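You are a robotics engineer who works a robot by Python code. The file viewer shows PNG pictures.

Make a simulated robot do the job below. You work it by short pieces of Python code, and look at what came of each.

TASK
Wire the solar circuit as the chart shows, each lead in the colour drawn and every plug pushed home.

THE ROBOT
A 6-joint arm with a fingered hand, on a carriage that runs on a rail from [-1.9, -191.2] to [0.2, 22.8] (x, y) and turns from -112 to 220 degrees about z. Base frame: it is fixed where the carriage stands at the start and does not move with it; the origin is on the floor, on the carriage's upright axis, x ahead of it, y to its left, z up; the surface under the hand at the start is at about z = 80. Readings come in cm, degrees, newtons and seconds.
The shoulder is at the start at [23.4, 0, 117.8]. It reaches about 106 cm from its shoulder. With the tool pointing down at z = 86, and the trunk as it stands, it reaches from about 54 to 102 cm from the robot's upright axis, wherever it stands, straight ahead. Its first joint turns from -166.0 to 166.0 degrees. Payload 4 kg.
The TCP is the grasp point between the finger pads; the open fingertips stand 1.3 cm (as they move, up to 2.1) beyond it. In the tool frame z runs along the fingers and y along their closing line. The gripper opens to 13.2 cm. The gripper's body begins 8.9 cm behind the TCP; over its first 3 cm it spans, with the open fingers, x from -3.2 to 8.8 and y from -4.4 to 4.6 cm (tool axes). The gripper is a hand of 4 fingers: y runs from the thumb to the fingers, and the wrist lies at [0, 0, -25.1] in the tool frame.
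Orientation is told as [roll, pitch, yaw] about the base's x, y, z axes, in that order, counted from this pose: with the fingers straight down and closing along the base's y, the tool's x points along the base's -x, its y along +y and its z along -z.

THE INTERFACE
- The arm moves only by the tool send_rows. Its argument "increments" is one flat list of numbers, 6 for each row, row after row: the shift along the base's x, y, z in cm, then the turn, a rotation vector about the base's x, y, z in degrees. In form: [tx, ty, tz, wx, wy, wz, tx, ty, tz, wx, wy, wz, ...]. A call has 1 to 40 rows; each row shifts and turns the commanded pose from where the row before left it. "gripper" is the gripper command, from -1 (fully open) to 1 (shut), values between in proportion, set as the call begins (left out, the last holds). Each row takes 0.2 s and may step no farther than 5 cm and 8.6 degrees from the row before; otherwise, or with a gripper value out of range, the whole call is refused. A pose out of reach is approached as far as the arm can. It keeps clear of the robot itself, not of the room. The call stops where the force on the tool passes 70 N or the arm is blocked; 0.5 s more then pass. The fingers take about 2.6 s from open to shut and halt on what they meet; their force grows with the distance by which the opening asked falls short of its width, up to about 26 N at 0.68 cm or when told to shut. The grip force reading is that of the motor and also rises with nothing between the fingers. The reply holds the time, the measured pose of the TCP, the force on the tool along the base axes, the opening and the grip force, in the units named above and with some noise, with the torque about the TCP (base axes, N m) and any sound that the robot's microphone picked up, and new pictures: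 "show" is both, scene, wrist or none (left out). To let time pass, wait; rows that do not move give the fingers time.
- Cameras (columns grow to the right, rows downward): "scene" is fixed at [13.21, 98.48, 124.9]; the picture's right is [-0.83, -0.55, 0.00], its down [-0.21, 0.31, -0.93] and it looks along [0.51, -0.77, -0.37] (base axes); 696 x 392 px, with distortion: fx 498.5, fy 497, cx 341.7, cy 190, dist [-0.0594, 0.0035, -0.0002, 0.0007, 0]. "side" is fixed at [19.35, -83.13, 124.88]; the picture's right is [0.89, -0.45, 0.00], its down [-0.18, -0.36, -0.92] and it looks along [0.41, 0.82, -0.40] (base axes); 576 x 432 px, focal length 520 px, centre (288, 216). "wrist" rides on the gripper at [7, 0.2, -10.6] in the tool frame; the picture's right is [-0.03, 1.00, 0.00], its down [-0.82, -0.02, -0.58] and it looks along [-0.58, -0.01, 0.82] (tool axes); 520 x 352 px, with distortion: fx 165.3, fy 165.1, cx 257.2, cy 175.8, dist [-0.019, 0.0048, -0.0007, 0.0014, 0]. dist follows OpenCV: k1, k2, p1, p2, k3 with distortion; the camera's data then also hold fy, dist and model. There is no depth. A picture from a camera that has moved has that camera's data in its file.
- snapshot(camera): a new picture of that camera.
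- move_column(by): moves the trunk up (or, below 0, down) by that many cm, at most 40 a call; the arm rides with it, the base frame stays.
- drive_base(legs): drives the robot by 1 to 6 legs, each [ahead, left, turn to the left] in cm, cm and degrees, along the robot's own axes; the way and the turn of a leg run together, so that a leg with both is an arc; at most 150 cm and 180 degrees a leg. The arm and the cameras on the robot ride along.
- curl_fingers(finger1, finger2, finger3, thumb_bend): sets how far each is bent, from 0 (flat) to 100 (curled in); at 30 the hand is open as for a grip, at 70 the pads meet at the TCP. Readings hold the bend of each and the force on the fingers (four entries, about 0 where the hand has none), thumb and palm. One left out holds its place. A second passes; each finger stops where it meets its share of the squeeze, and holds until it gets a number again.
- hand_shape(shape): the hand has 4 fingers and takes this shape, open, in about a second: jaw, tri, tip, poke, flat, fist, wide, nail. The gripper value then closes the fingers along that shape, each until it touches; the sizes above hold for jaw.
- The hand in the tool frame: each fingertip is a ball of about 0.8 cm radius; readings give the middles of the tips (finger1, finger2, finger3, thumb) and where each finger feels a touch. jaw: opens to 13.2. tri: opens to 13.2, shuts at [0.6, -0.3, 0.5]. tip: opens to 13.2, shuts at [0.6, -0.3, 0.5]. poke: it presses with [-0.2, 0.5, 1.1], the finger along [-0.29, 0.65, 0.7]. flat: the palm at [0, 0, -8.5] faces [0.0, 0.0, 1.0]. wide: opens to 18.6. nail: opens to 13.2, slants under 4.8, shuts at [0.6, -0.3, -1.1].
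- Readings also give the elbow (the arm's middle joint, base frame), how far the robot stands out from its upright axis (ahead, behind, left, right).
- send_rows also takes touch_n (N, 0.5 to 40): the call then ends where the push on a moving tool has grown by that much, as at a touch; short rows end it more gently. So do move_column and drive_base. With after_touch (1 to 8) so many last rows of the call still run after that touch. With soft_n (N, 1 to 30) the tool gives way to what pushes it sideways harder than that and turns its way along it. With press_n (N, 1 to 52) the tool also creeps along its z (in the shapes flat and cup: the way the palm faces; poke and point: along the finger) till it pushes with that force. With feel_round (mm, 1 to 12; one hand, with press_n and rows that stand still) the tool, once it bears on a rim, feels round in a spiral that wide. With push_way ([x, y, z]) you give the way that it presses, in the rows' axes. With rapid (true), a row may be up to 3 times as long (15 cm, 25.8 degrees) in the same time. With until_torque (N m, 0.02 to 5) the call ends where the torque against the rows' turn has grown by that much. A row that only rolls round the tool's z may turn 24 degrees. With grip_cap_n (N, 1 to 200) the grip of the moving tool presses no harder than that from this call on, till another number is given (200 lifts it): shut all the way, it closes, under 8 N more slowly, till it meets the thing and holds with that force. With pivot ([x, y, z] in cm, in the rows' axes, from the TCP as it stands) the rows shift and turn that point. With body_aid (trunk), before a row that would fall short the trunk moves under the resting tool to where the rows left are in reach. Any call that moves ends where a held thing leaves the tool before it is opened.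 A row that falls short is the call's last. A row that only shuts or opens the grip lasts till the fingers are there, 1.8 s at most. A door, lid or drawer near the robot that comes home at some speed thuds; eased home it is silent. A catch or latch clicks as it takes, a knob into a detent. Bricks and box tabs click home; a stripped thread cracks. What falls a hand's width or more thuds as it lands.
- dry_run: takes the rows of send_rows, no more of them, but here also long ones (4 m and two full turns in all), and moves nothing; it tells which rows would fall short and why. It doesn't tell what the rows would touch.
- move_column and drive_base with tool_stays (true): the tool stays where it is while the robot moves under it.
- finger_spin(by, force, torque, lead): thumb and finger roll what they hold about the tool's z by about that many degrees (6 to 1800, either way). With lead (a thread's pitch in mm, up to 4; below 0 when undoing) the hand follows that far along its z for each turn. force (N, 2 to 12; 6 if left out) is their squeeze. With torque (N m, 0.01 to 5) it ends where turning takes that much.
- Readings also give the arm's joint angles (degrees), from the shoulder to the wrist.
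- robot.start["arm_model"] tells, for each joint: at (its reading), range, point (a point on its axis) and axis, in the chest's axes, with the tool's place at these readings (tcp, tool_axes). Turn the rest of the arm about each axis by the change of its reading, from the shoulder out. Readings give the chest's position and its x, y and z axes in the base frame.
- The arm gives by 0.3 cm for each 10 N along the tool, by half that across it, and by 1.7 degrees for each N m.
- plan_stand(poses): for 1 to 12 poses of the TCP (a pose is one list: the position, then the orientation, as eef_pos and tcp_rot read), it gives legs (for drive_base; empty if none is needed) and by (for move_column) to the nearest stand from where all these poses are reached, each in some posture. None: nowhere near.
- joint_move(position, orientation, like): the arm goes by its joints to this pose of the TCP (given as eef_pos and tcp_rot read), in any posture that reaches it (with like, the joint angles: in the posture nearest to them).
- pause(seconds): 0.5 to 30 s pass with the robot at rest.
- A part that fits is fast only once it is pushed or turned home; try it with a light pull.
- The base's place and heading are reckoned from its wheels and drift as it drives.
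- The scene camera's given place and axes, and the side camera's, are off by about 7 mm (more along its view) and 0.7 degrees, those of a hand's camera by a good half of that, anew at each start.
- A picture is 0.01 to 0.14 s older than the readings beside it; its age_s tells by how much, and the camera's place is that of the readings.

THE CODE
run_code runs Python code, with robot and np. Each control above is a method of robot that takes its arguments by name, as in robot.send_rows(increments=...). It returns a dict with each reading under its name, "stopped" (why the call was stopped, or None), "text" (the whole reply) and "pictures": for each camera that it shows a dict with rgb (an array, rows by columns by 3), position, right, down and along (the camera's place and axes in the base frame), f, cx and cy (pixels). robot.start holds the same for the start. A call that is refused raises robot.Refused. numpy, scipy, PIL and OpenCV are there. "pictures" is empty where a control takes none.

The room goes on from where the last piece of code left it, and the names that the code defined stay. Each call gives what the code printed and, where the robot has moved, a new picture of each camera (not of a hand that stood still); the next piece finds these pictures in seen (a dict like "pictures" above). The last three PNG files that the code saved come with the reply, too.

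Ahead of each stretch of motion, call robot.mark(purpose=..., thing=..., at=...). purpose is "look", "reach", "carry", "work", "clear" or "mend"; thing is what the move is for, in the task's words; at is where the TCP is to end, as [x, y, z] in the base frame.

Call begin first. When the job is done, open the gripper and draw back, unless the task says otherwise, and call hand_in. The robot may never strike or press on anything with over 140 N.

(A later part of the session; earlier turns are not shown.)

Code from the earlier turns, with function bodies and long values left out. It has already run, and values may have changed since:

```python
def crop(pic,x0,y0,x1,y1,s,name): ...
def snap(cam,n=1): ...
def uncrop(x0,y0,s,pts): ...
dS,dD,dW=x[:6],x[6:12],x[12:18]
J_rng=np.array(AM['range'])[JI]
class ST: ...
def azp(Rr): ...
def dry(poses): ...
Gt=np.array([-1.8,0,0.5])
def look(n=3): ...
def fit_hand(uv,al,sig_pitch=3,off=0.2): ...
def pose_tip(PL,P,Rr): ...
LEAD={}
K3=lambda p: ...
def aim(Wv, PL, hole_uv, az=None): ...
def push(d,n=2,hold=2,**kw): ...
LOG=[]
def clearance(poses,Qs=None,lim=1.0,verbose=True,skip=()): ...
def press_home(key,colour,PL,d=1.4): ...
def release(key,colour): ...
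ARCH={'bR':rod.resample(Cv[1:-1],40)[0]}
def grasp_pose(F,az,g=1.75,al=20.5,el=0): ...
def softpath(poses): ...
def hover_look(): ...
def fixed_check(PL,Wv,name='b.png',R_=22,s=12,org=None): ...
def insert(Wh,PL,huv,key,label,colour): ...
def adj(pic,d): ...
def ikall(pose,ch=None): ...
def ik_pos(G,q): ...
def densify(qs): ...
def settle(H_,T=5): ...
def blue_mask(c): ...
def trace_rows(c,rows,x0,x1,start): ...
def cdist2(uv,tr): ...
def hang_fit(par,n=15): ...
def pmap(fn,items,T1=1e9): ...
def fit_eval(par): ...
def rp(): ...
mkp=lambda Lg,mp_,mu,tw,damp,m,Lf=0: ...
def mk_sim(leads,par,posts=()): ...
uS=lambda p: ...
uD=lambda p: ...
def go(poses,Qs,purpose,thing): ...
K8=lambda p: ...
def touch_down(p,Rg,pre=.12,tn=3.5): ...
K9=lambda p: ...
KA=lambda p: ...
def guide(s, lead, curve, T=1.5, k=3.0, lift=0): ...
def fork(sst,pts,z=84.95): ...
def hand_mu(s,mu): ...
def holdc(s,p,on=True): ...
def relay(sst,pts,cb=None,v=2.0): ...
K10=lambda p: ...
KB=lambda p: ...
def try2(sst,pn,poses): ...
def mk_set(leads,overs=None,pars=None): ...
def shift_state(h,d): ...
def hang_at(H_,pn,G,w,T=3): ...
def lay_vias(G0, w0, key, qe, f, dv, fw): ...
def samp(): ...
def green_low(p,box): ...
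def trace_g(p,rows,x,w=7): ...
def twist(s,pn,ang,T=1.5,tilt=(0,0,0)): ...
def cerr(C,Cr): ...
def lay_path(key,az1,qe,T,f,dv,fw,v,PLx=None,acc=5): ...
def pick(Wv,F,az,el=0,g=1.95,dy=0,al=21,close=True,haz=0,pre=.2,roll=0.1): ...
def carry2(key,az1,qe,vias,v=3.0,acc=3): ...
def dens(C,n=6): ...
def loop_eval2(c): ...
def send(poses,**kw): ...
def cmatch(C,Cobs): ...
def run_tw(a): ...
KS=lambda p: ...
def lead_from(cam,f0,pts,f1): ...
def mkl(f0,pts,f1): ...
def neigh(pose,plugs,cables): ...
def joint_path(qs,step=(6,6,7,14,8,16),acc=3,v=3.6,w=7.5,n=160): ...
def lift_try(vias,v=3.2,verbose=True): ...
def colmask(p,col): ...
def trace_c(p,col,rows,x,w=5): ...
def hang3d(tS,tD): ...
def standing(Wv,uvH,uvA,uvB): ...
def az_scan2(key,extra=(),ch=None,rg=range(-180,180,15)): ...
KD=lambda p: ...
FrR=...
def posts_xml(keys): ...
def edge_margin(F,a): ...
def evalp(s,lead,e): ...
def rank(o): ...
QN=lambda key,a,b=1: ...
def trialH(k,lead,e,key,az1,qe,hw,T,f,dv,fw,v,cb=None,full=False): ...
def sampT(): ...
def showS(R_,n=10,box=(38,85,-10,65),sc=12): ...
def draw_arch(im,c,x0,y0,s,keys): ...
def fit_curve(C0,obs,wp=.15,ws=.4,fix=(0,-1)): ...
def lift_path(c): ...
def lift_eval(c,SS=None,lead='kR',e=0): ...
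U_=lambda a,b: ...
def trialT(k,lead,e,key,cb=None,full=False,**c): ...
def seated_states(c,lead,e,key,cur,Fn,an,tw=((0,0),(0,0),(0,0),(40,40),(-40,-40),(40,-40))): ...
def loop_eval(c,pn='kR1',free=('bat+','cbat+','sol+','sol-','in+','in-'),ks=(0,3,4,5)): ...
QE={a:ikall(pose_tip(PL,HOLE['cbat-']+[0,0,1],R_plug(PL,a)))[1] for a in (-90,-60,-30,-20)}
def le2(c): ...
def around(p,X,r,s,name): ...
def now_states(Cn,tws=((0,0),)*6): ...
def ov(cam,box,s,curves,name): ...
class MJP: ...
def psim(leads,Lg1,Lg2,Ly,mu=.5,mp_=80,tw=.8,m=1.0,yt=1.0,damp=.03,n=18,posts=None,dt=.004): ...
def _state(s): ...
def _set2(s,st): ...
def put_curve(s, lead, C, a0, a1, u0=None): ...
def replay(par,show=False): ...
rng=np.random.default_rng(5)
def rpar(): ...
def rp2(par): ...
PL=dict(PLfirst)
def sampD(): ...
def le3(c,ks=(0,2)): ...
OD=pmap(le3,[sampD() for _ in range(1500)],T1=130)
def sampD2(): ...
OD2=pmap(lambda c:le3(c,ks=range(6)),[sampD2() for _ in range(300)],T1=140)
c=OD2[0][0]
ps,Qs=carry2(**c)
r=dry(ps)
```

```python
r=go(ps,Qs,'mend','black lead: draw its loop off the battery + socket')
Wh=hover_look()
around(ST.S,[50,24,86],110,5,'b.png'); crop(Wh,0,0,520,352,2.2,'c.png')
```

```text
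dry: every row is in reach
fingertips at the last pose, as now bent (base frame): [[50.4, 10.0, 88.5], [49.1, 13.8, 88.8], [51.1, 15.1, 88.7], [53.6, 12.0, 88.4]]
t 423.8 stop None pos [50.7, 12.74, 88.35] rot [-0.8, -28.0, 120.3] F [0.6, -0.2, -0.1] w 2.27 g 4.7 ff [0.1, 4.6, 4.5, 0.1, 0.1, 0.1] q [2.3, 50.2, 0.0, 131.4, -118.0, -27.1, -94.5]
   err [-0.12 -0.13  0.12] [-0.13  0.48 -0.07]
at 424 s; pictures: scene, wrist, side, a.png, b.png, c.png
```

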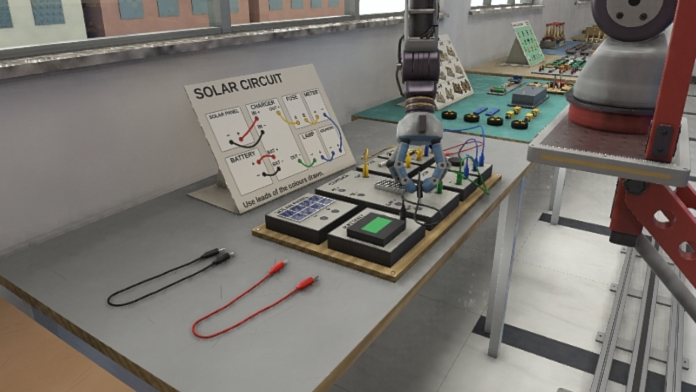

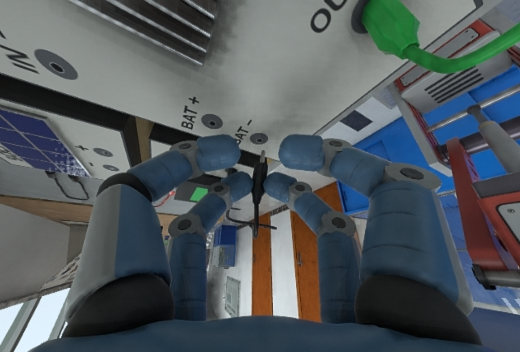

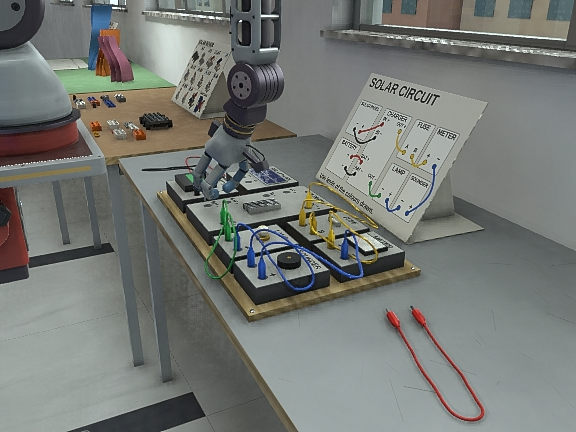

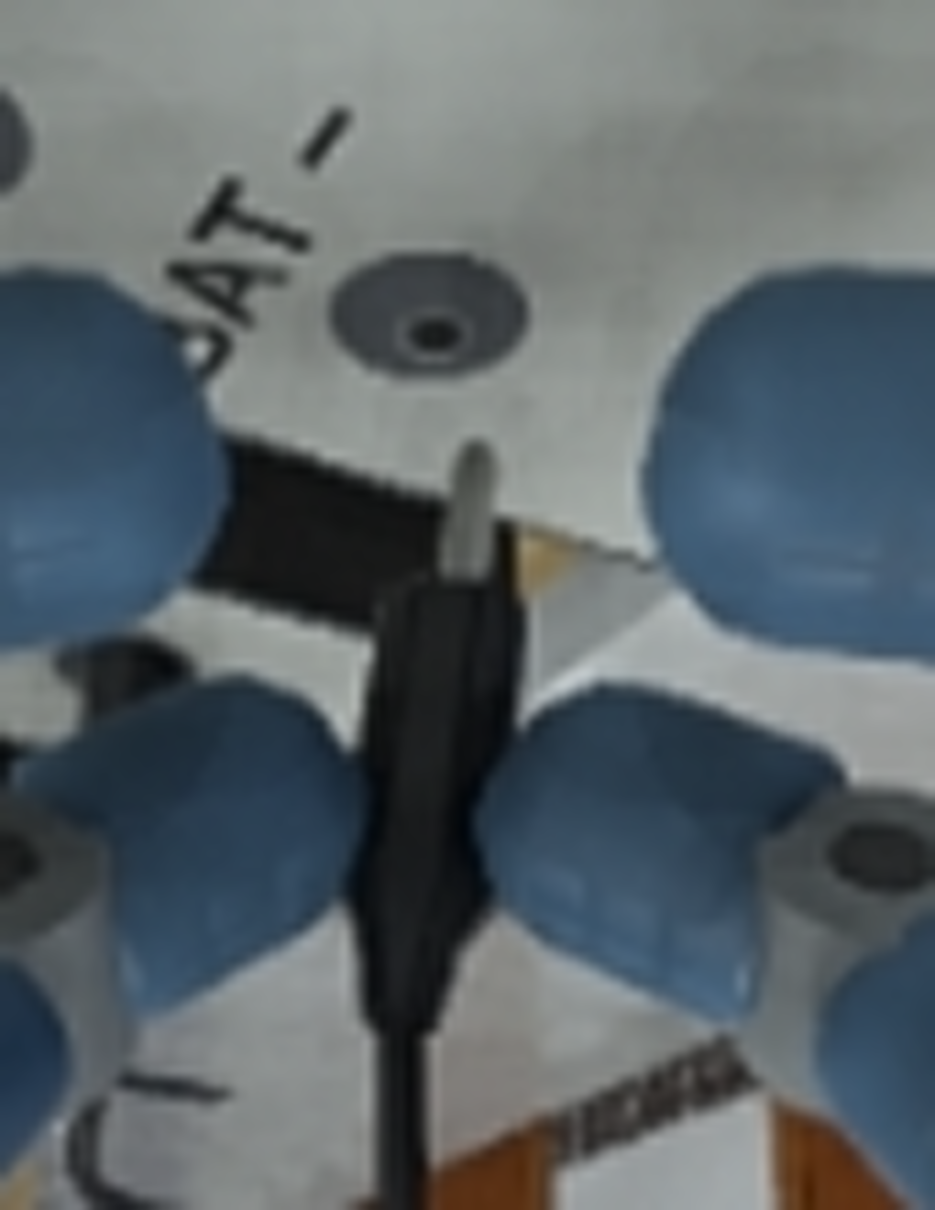

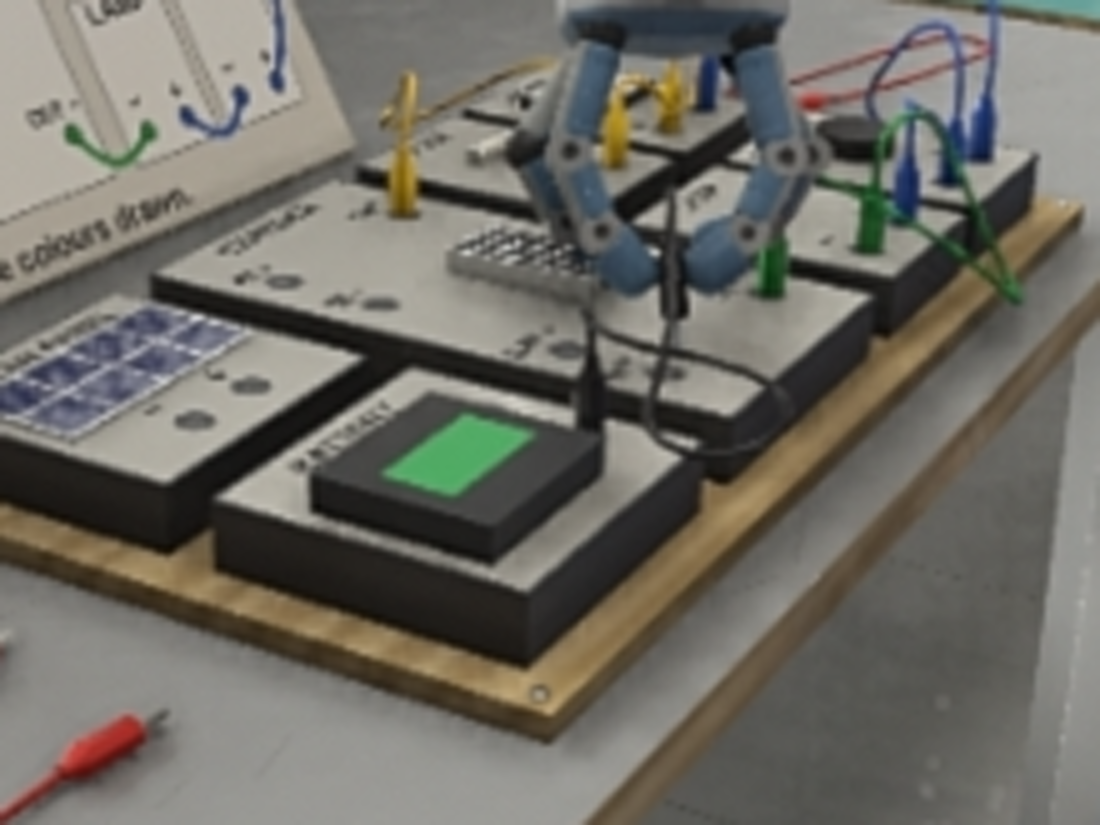

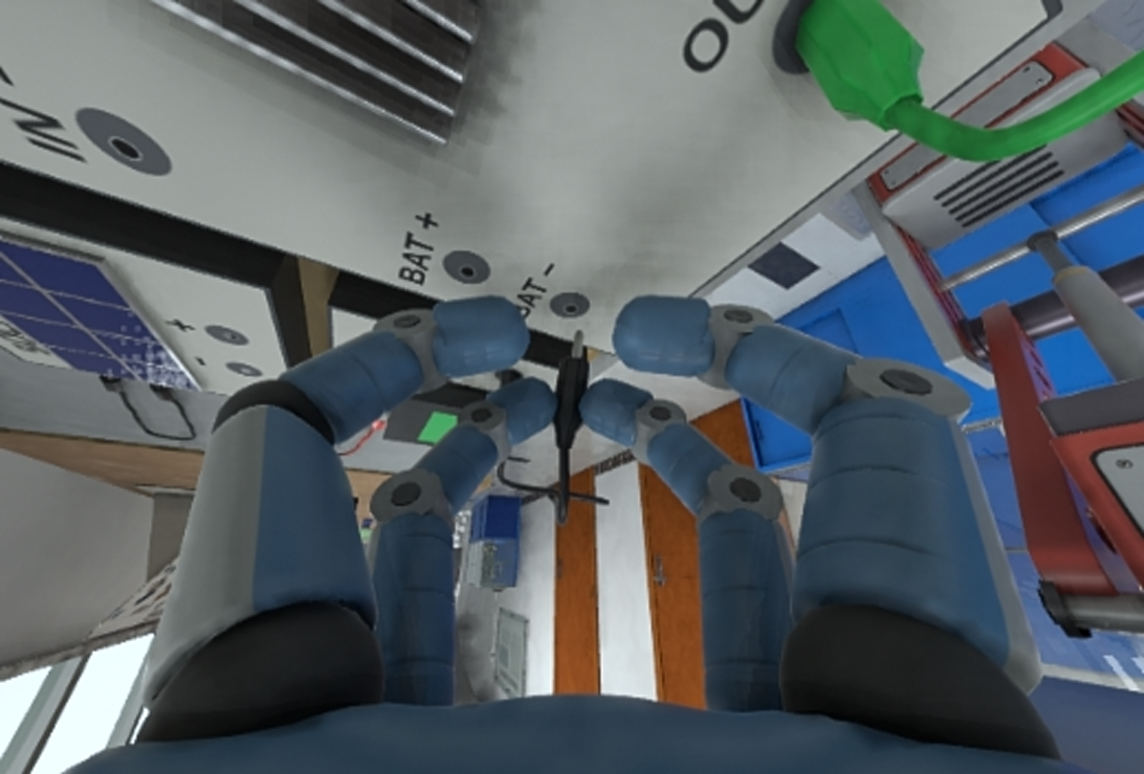

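```python
PL=fit_hand(K3([(477,440),(463,580),(np.nan,np.nan),(400,1030)]),26); print(PL)
fixed_check(PL,Wh)
h,Rn=aim(Wh,PL,K3([(433,334)]))
```

```text
F [-1.06  0.02  2.17] pitch 28.6 yaw 7.6 g 1.90 tip [-0.3   0.23  3.57] res [ 1.36  0.45 -1.54 -0.34  0.54  0.06 -0.03  0.86]
{'F': array([-1.06,  0.02,  2.17]), 'a': array([0.47, 0.13, 0.87]), 'u': array([ 0.88,  0.  , -0.48]), 'tip': array([-0.3 ,  0.23,  3.57])}
hole [50.02 14.63 84.1 ] tip [49.68 14.44 85.22] d [ 0.34  0.18 -1.11] axis [-0.1  -0.07 -0.99] zoff 0.11
at 424 s; pictures: b.png
```

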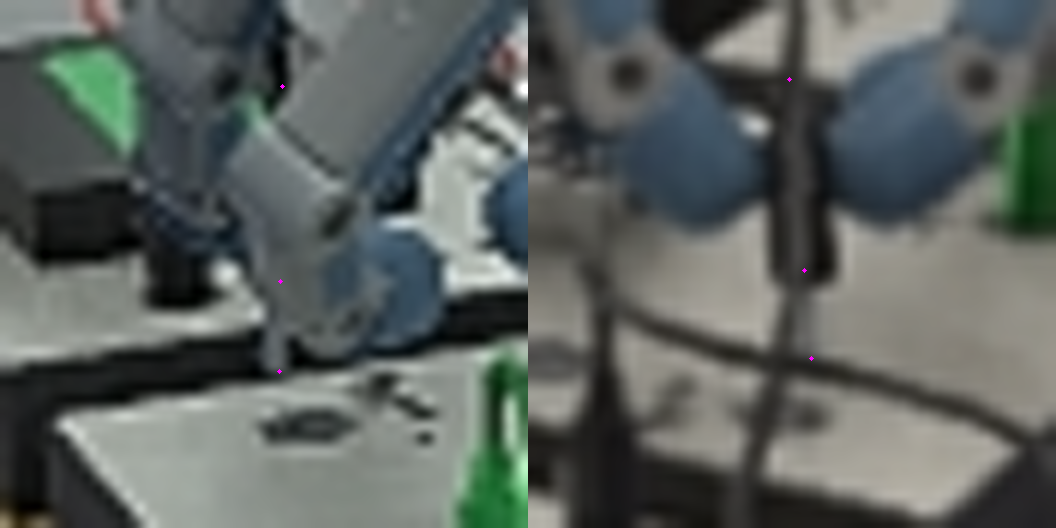

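```python
clearance([pose_tip(PL,h-[0,0,1.3],Rn)],lim=1.0)
okg=insert(Wh,PL,K3([(433,334)]),'cbat-','charger BAT-','black'); print(okg)
```

```text
close: [(('idle', 'box3'), (0.66, 0))]
hole [50.02 14.63 84.1 ] tip [49.68 14.44 85.22] d [ 0.34  0.18 -1.11] axis [-0.1  -0.07 -0.99] zoff 0.11
t 425.8 stop None pos [50.89, 12.75, 86.84] rot [-9.1, -28.0, 124.2] F [-0.1, -0.8, 2.1] w 2.27 g 5.3 ff [0.0, 5.4, 5.1, 0.0, 0.0, 0.0] q [4.9, 53.1, 0.0, 133.4, -98.4, -27.7, -119.9]
   err [ 0.03 -0.09  0.3 ] [-0.31  0.01 -0.08]
depth 0.26
NOT IN
False
at 426 s; pictures: scene, wrist, side, a.png
```

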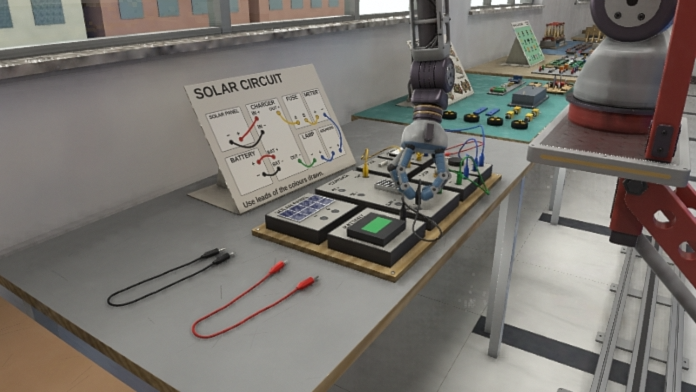

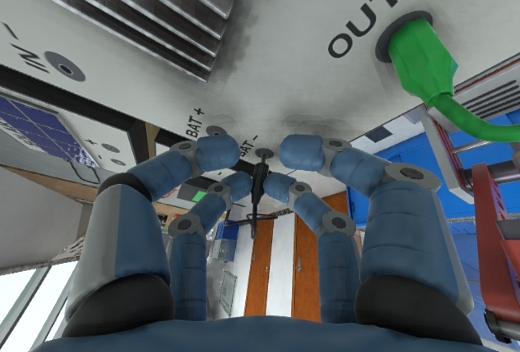

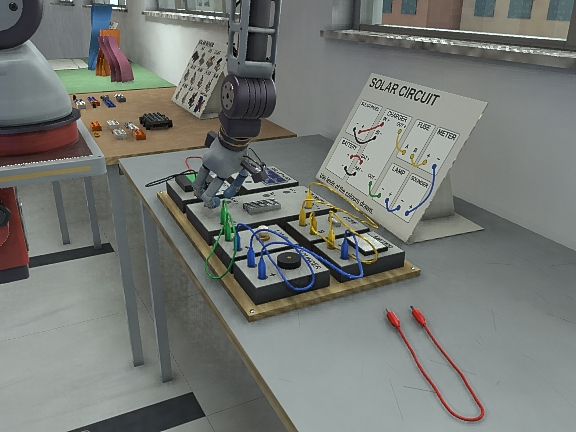

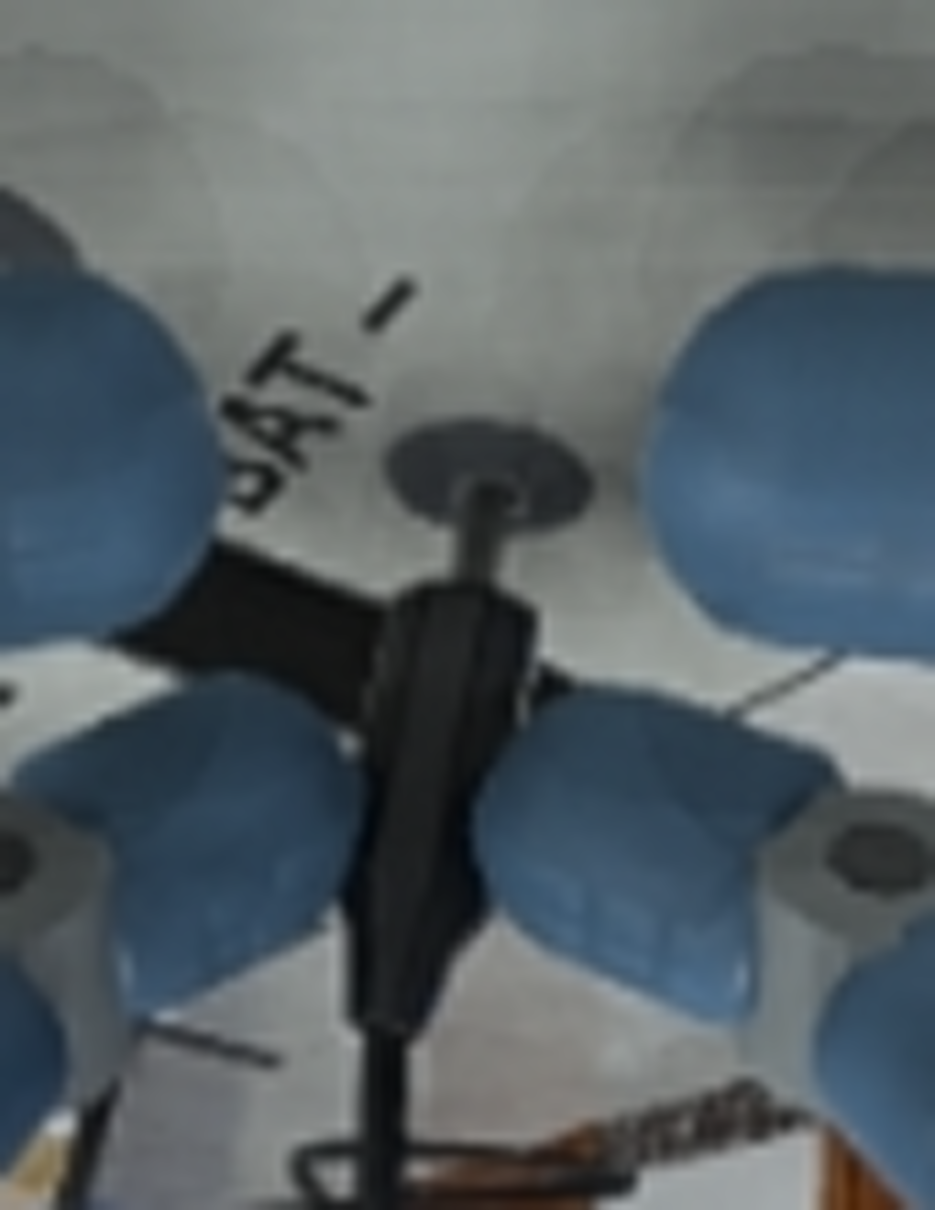

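```python
h=ST.h; d=(ST.cp+ST.cR@PL['tip'])[2]-(h[2]-1.3); print(d)
r=push(d,n=3,hold=2); dep=h[2]-(ST.p+ST.R@PL['tip'])[2]; print('depth %.2f'%dep,r['finger forces'],r['mean force'])
Wv=look(); crop(Wv,220,110,305,220,11,'a.png')
```

```text
0.75
t 426.9 stop None pos [50.77, 12.74, 85.93] rot [-9.1, -28.2, 124.4] F [-1.5, -1.0, 5.5] w 2.27 g 6.1 ff [0.0, 6.3, 5.0, 0.0, 0.0, 0.0] q [5.0, 54.3, 0.0, 133.0, -97.3, -27.7, -121.4]
   err [-0.09 -0.1   0.14] [-0.14  0.12  0.12]
   mean [-0.9, -0.76, 5.3] tip [49.95 14.53 82.94] [None, [-1.86, 0.25, 0.25], [-1.76, -0.89, 0.39], None] [[-1.8, 0.91, 0.15], [-1.79, -1.32, 0.49]] [] []
depth 1.17 [0.0, 6.3, 5.0, 0.0, 0.0, 0.0] [-0.9, -0.76, 5.3]
at 427 s; pictures: scene, wrist, side, a.png
```

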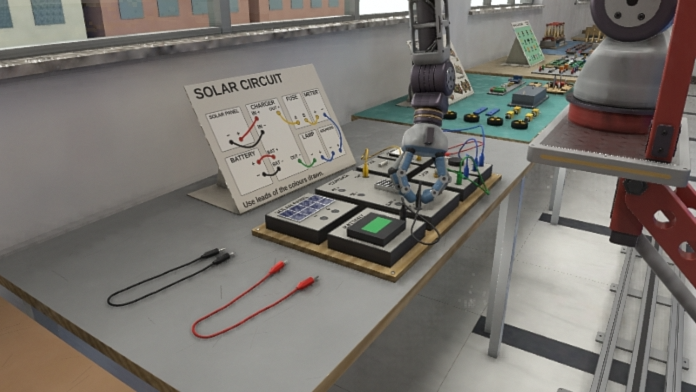

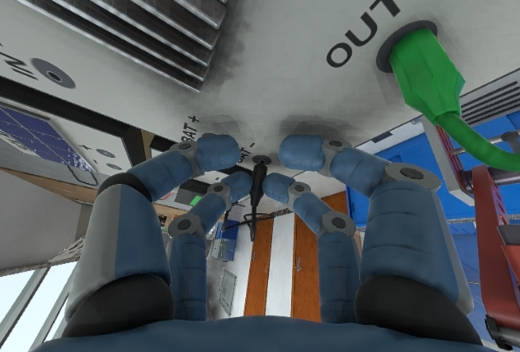

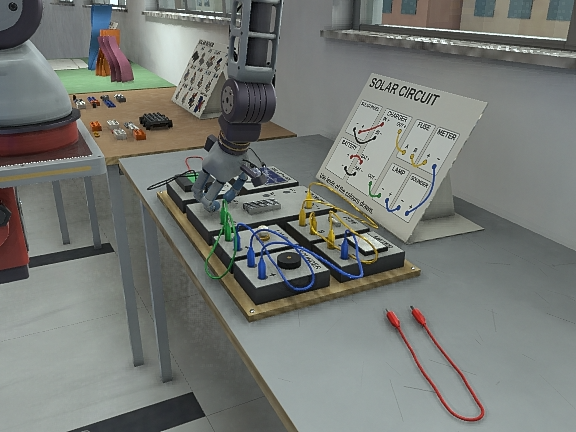

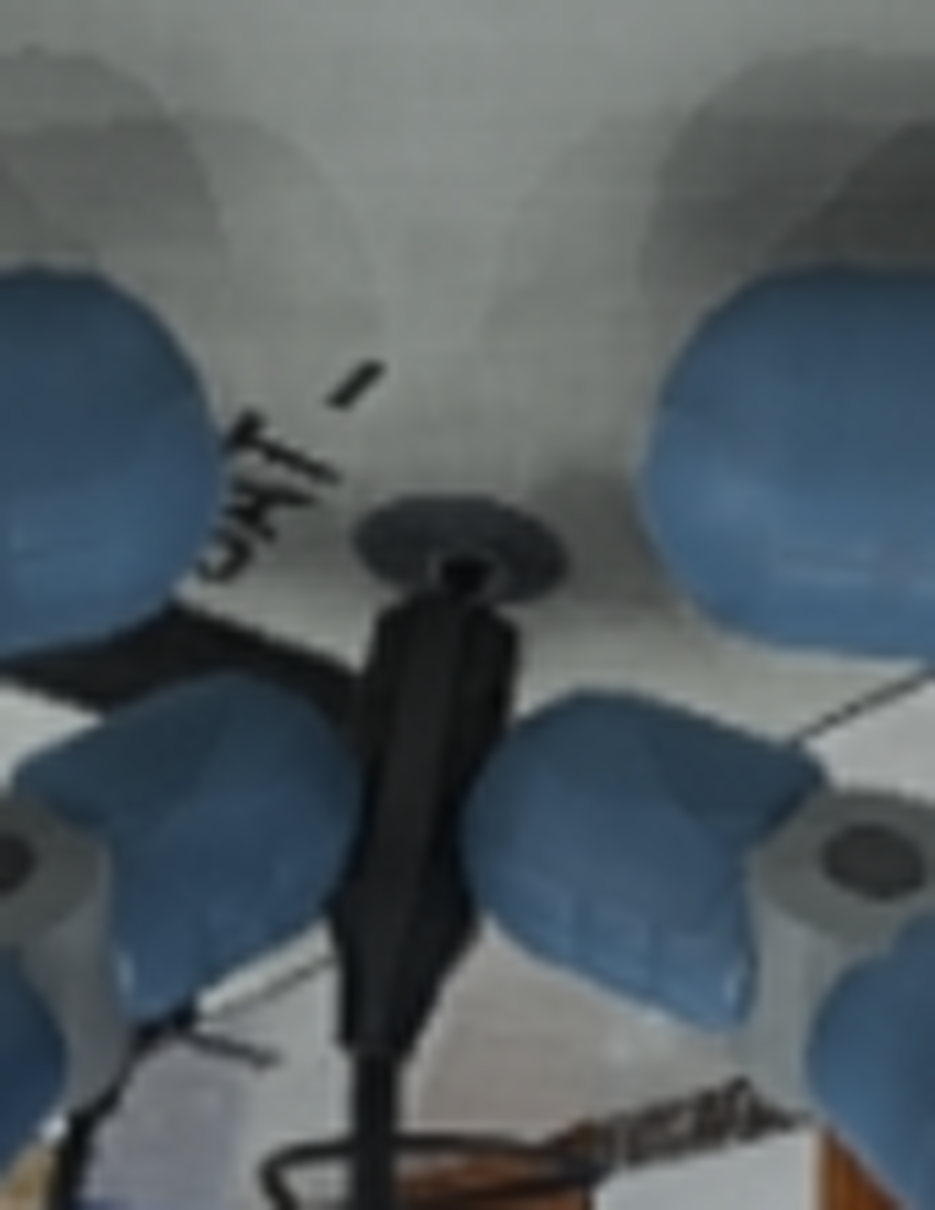

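```python
print(azp(ST.cR))
heard,r=press_home('charger BAT-','black',PL); print('HEARD',heard)
```

```text
(np.float64(-60.05664202467394), np.float64(118.81500144639814))
curl 64.5 bend [70.0, 64.0, 64.0, 52.0] ff [0.0, 0.0, 0.1, 0.1, 0.0, 0.0] F [-0.11, -0.32, 1.27] [[1.79, 1.7, -1.34], [-1.82, 1.72, 0.45], [-1.83, -1.91, 0.5], [1.87, -2.0, -1.12]] None None
t 429.2 stop None pos [50.97, 13.03, 87.56] rot [0.1, -21.8, 119.8] F [-0.9, 0.0, 0.1] w 2.28 g 0.1 ff [0.0, 0.0, 0.0, 0.1, 0.0, 0.0] q [-1.6, 49.4, 0.0, 132.8, -113.5, -20.9, -94.8]
   err [ 0.01 -0.02  0.01] [-0.22 -0.02 -0.11]
curl 71 bend [70.0, 68.0, 70.0, 96.0] ff [0.1, 8.6, 8.3, 0.0, 0.1, 0.0] F [-0.37, -0.45, 1.42] [[1.79, 1.7, -1.34], [-1.84, 1.08, 0.56], [-1.84, -0.8, 0.58], [1.87, -2.0, -1.12]] [None, [-1.85, 0.67, 0.83], [-1.74, -0.24, 0.74], None] None
   HEARD snap
t 432.0 stop None pos [50.86, 12.89, 86.66] rot [0.1, -22.4, 119.8] F [-1.9, -2.4, 15.5] w 2.3 g 11.8 ff [0.0, 13.7, 10.5, 0.0, 0.0, 0.0] q [-1.2, 51.0, 0.0, 132.1, -112.0, -21.1, -97.1]
   err [-0.1  -0.16  0.51] [ 0.3   0.28 -0.11]
   mean [-2.15, -1.59, 15.55] tip [49.84 14.19 83.48] [None, [-1.73, 0.57, 0.61], [-1.8, -0.52, 0.43], None] [[-1.8, 1.03, 0.39], [-1.76, -1.02, 0.39]] ['heard'] []
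HEARD ['snap']
at 432 s; pictures: scene, wrist, side, a.png
```

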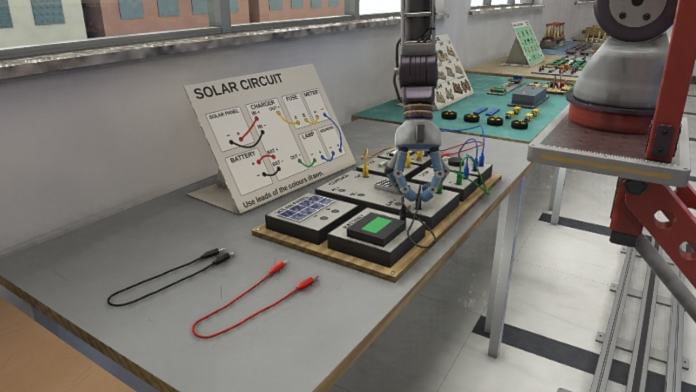

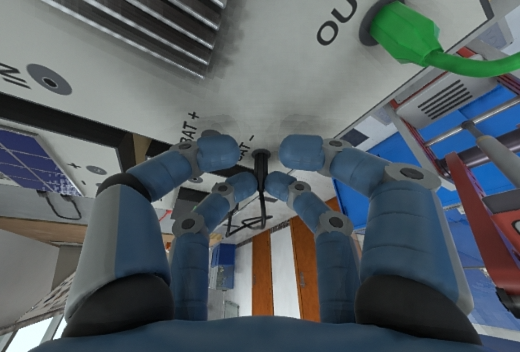

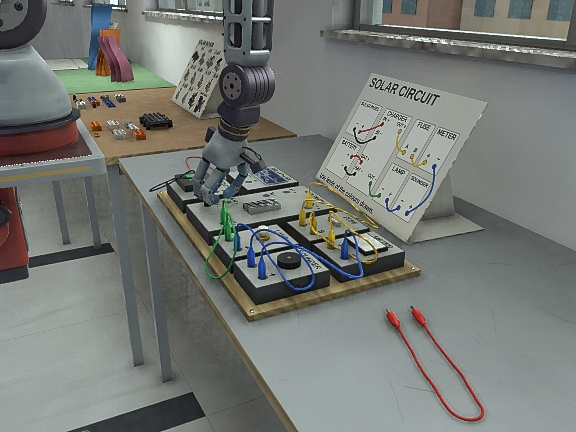

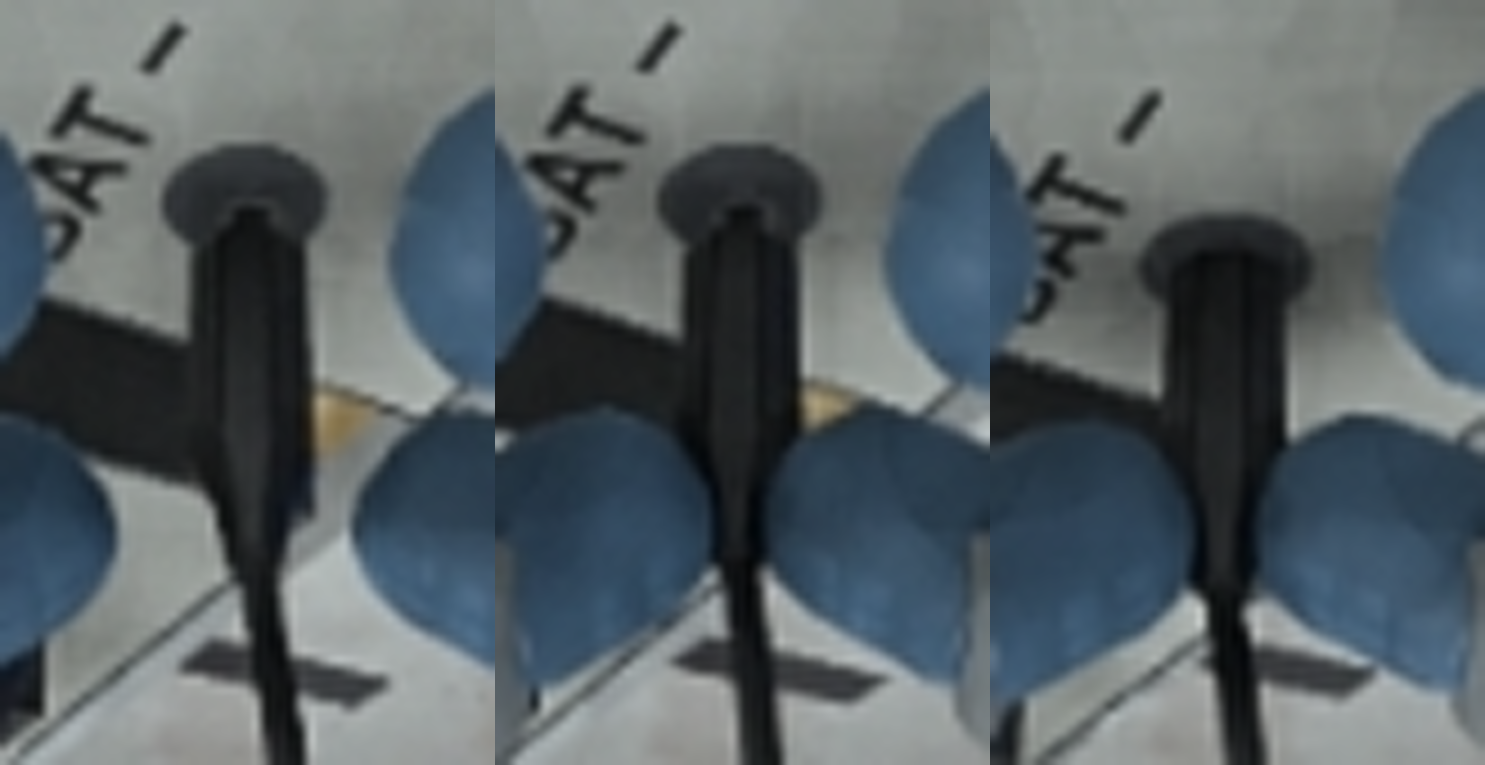

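```python
Wv=release('cbat-','black')
S_=adj(snap('scene',2),dS); D_=adj(snap('side',2),dD)
print(around(S_,[47,22,86],70,8,'b.png'))
crop(D_,360,290,510,432,7,'c.png')
print(LEAD['rR'], FrR)
```

```text
t 432.9 stop None pos [51.01, 12.99, 87.22] rot [0.1, -21.9, 119.9] F [-1.4, -0.3, 0.1] w 2.29 g 4.2 ff [0.1, 5.0, 3.8, 0.0, 0.0, 0.0] q [-1.4, 50.0, 0.0, 132.6, -112.9, -20.7, -95.8]
   err [ 0.05 -0.06 -0.03] [-0.13  0.03 -0.01]
curl 64 bend [70.0, 63.0, 64.0, 50.0] ff [0.1, 0.1, 0.0, 0.0, 0.0, 0.0] F [-0.05, -0.32, 0.33] [[1.79, 1.7, -1.34], [-1.81, 1.92, 0.64], [-1.8, -1.83, 0.53], [1.87, -2.0, -1.12]] None None
(345, 164)
(array([[ 65.88, -34.88],
       [ 64.61, -39.03],
       [ 63.88, -42.42],
       [ 63.19, -45.11],
       [ 62.08, -48.09],
       [ 61.29, -50.33],
       [ 60.49, -51.4 ],
       [ 59.3 , -51.65],
       [ 58.28, -51.14],
       [ 57.59, -50.03],
       [ 57.63, -48.34],
       [ 58.55, -45.43],
       [ 59.4 , -41.77],
       [ 60.6 , -38.64],
       [ 62.06, -33.83]]), np.float64(73.06998417500178), np.float64(73.61018754739615)) [[ 66.89 -31.55  80.6 ]
 [ 63.05 -30.47  80.6 ]]
at 434 s; pictures: scene, wrist, side, a.png, b.png, c.png
```

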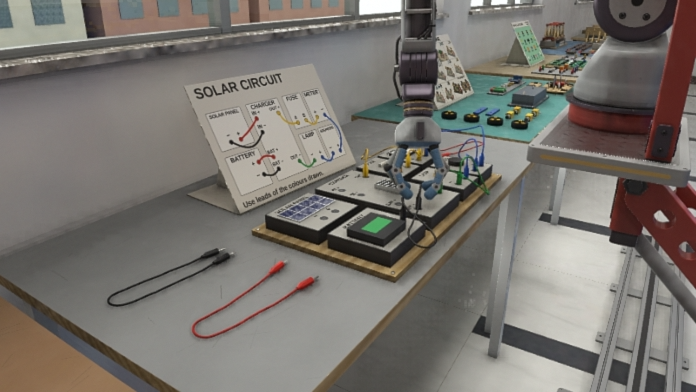

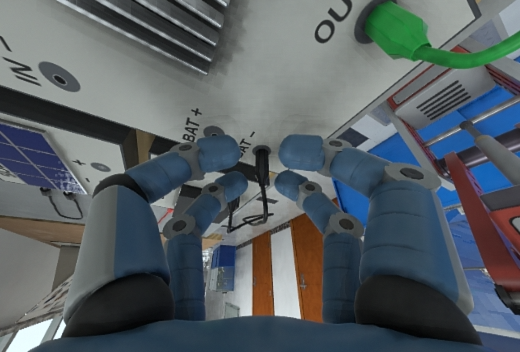

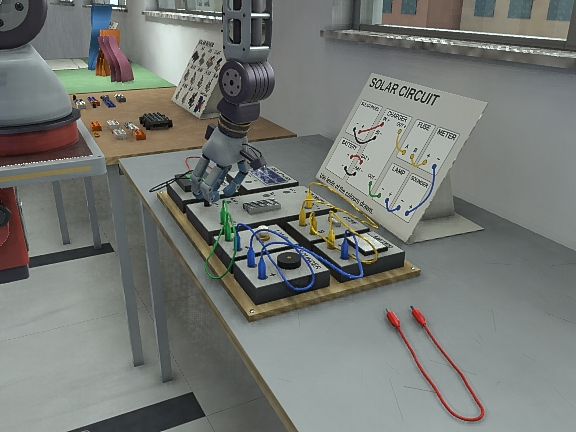

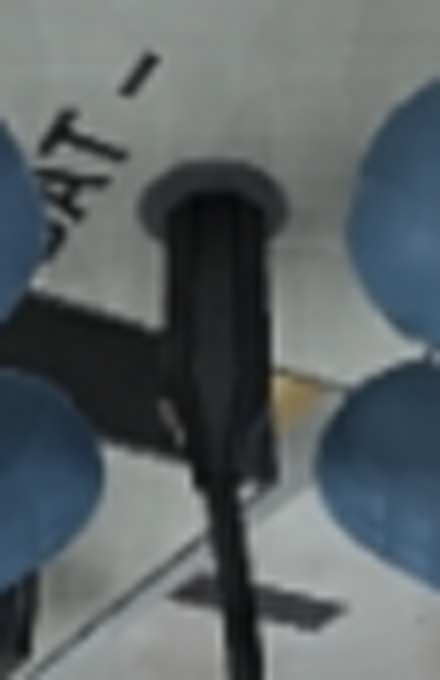

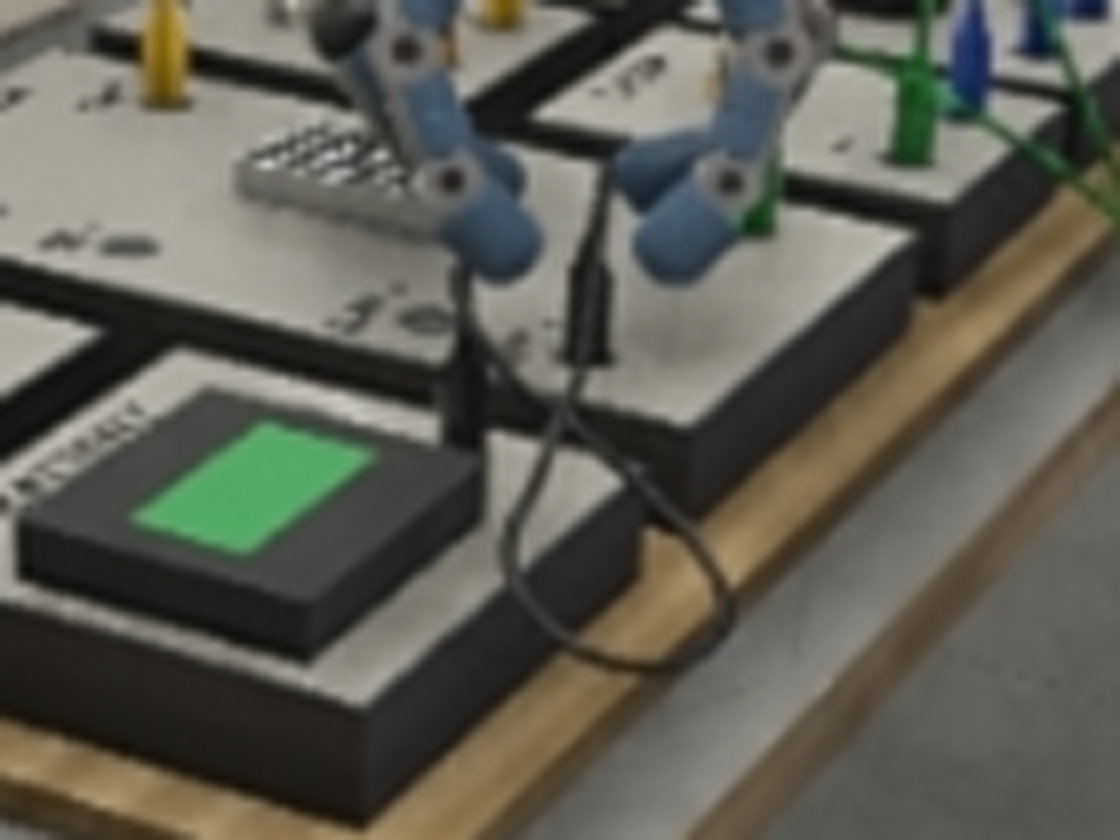

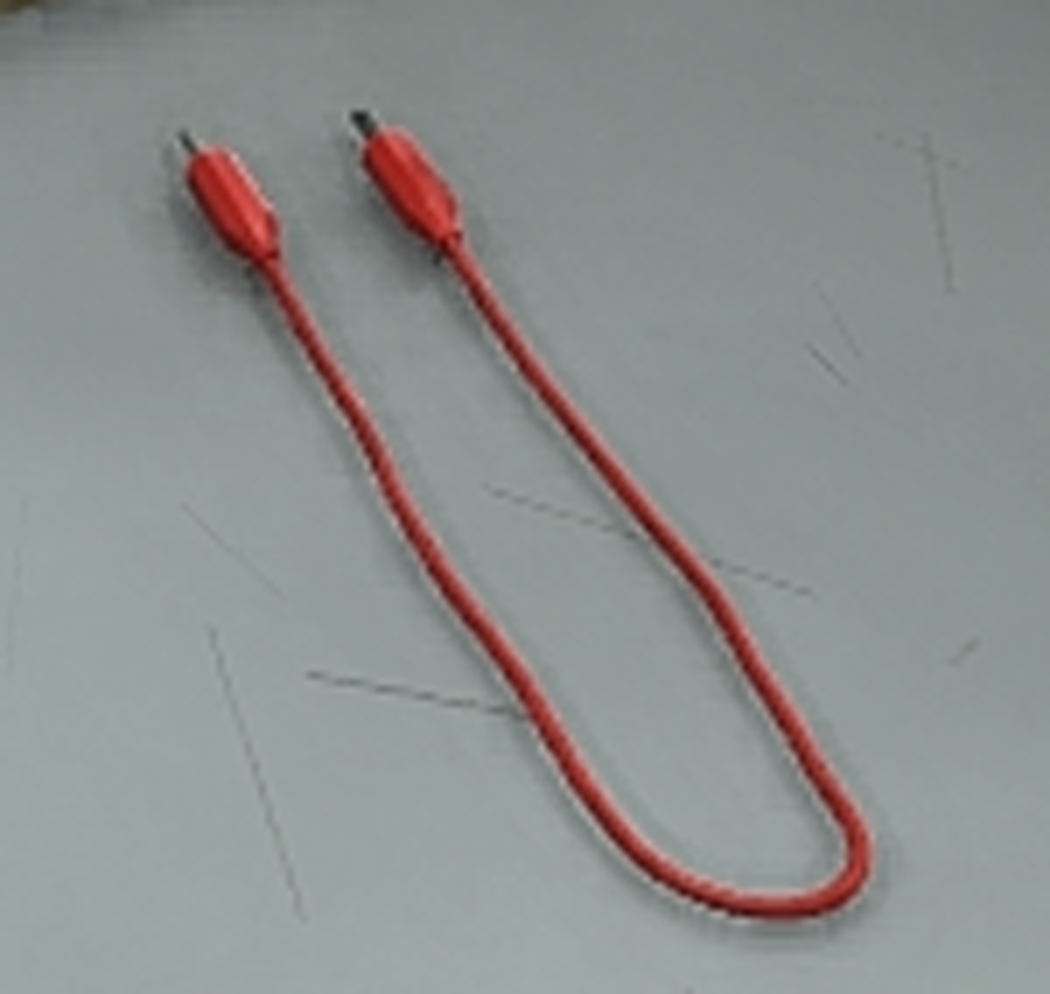

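```python
spts=uncrop(345,164,8,[(465,330),(462,270),(490,350),(560,410),(640,475),(705,550),(728,610),(700,655),(640,668),(560,640),(510,560),(540,470),(575,380),(590,280),(607,175)])
print(around(D_,[47,22,86],50,10,'b.png'))
C0=np.array([[50,21.3,87.6],[49.8,21.8,89.6],[47.5,23.5,89.3],[44.5,25.5,88.5],[42,28,87.5],[41,31,86.5],[43,32.5,86.5],[45.3,30.5,87],[46.5,26,88],[48,21,89.5],[49.3,16.5,90],[49.9,14.9,89.5],[49.95,14.65,87.6]])
Ck=fit_curve(C0,[(S_,np.array(spts))]); print(Ck.round(1)); 
ov(D_,(130,150,230,225),10,[Ck],'b.png'); print(list(ARCH))
hp=grasp_pose(FrR[0],73,g=1.95,al=24); hp=(hp[0]+[0,0,3],hp[1]); print(ikall(hp), ST.q)
```

```text
(131, 150)
[[50.  21.3 87.6]
 [49.4 22.9 89.7]
 [47.1 24.7 89.6]
 [44.  26.6 88.4]
 [40.9 28.1 87. ]
 [39.6 29.4 85.9]
 [41.8 30.5 85. ]
 [44.8 29.8 85.6]
 [45.7 26.6 86.6]
 [46.5 23.  87.4]
 [47.6 19.6 88. ]
 [48.9 16.9 88. ]
 [50.  14.6 87.6]]
['bR', 'g', 'y', 'y2', 'y3', 'b2', 'k']
[array([ 55.04,  91.23,  42.99,  46.44,  96.88, -55.36]), array([  55.04,   91.23,   42.99, -133.56,  -96.88,  124.64])] [  -1.4   50.   132.5 -112.8  -20.7  -95.8]
at 434 s; pictures: b.png
```

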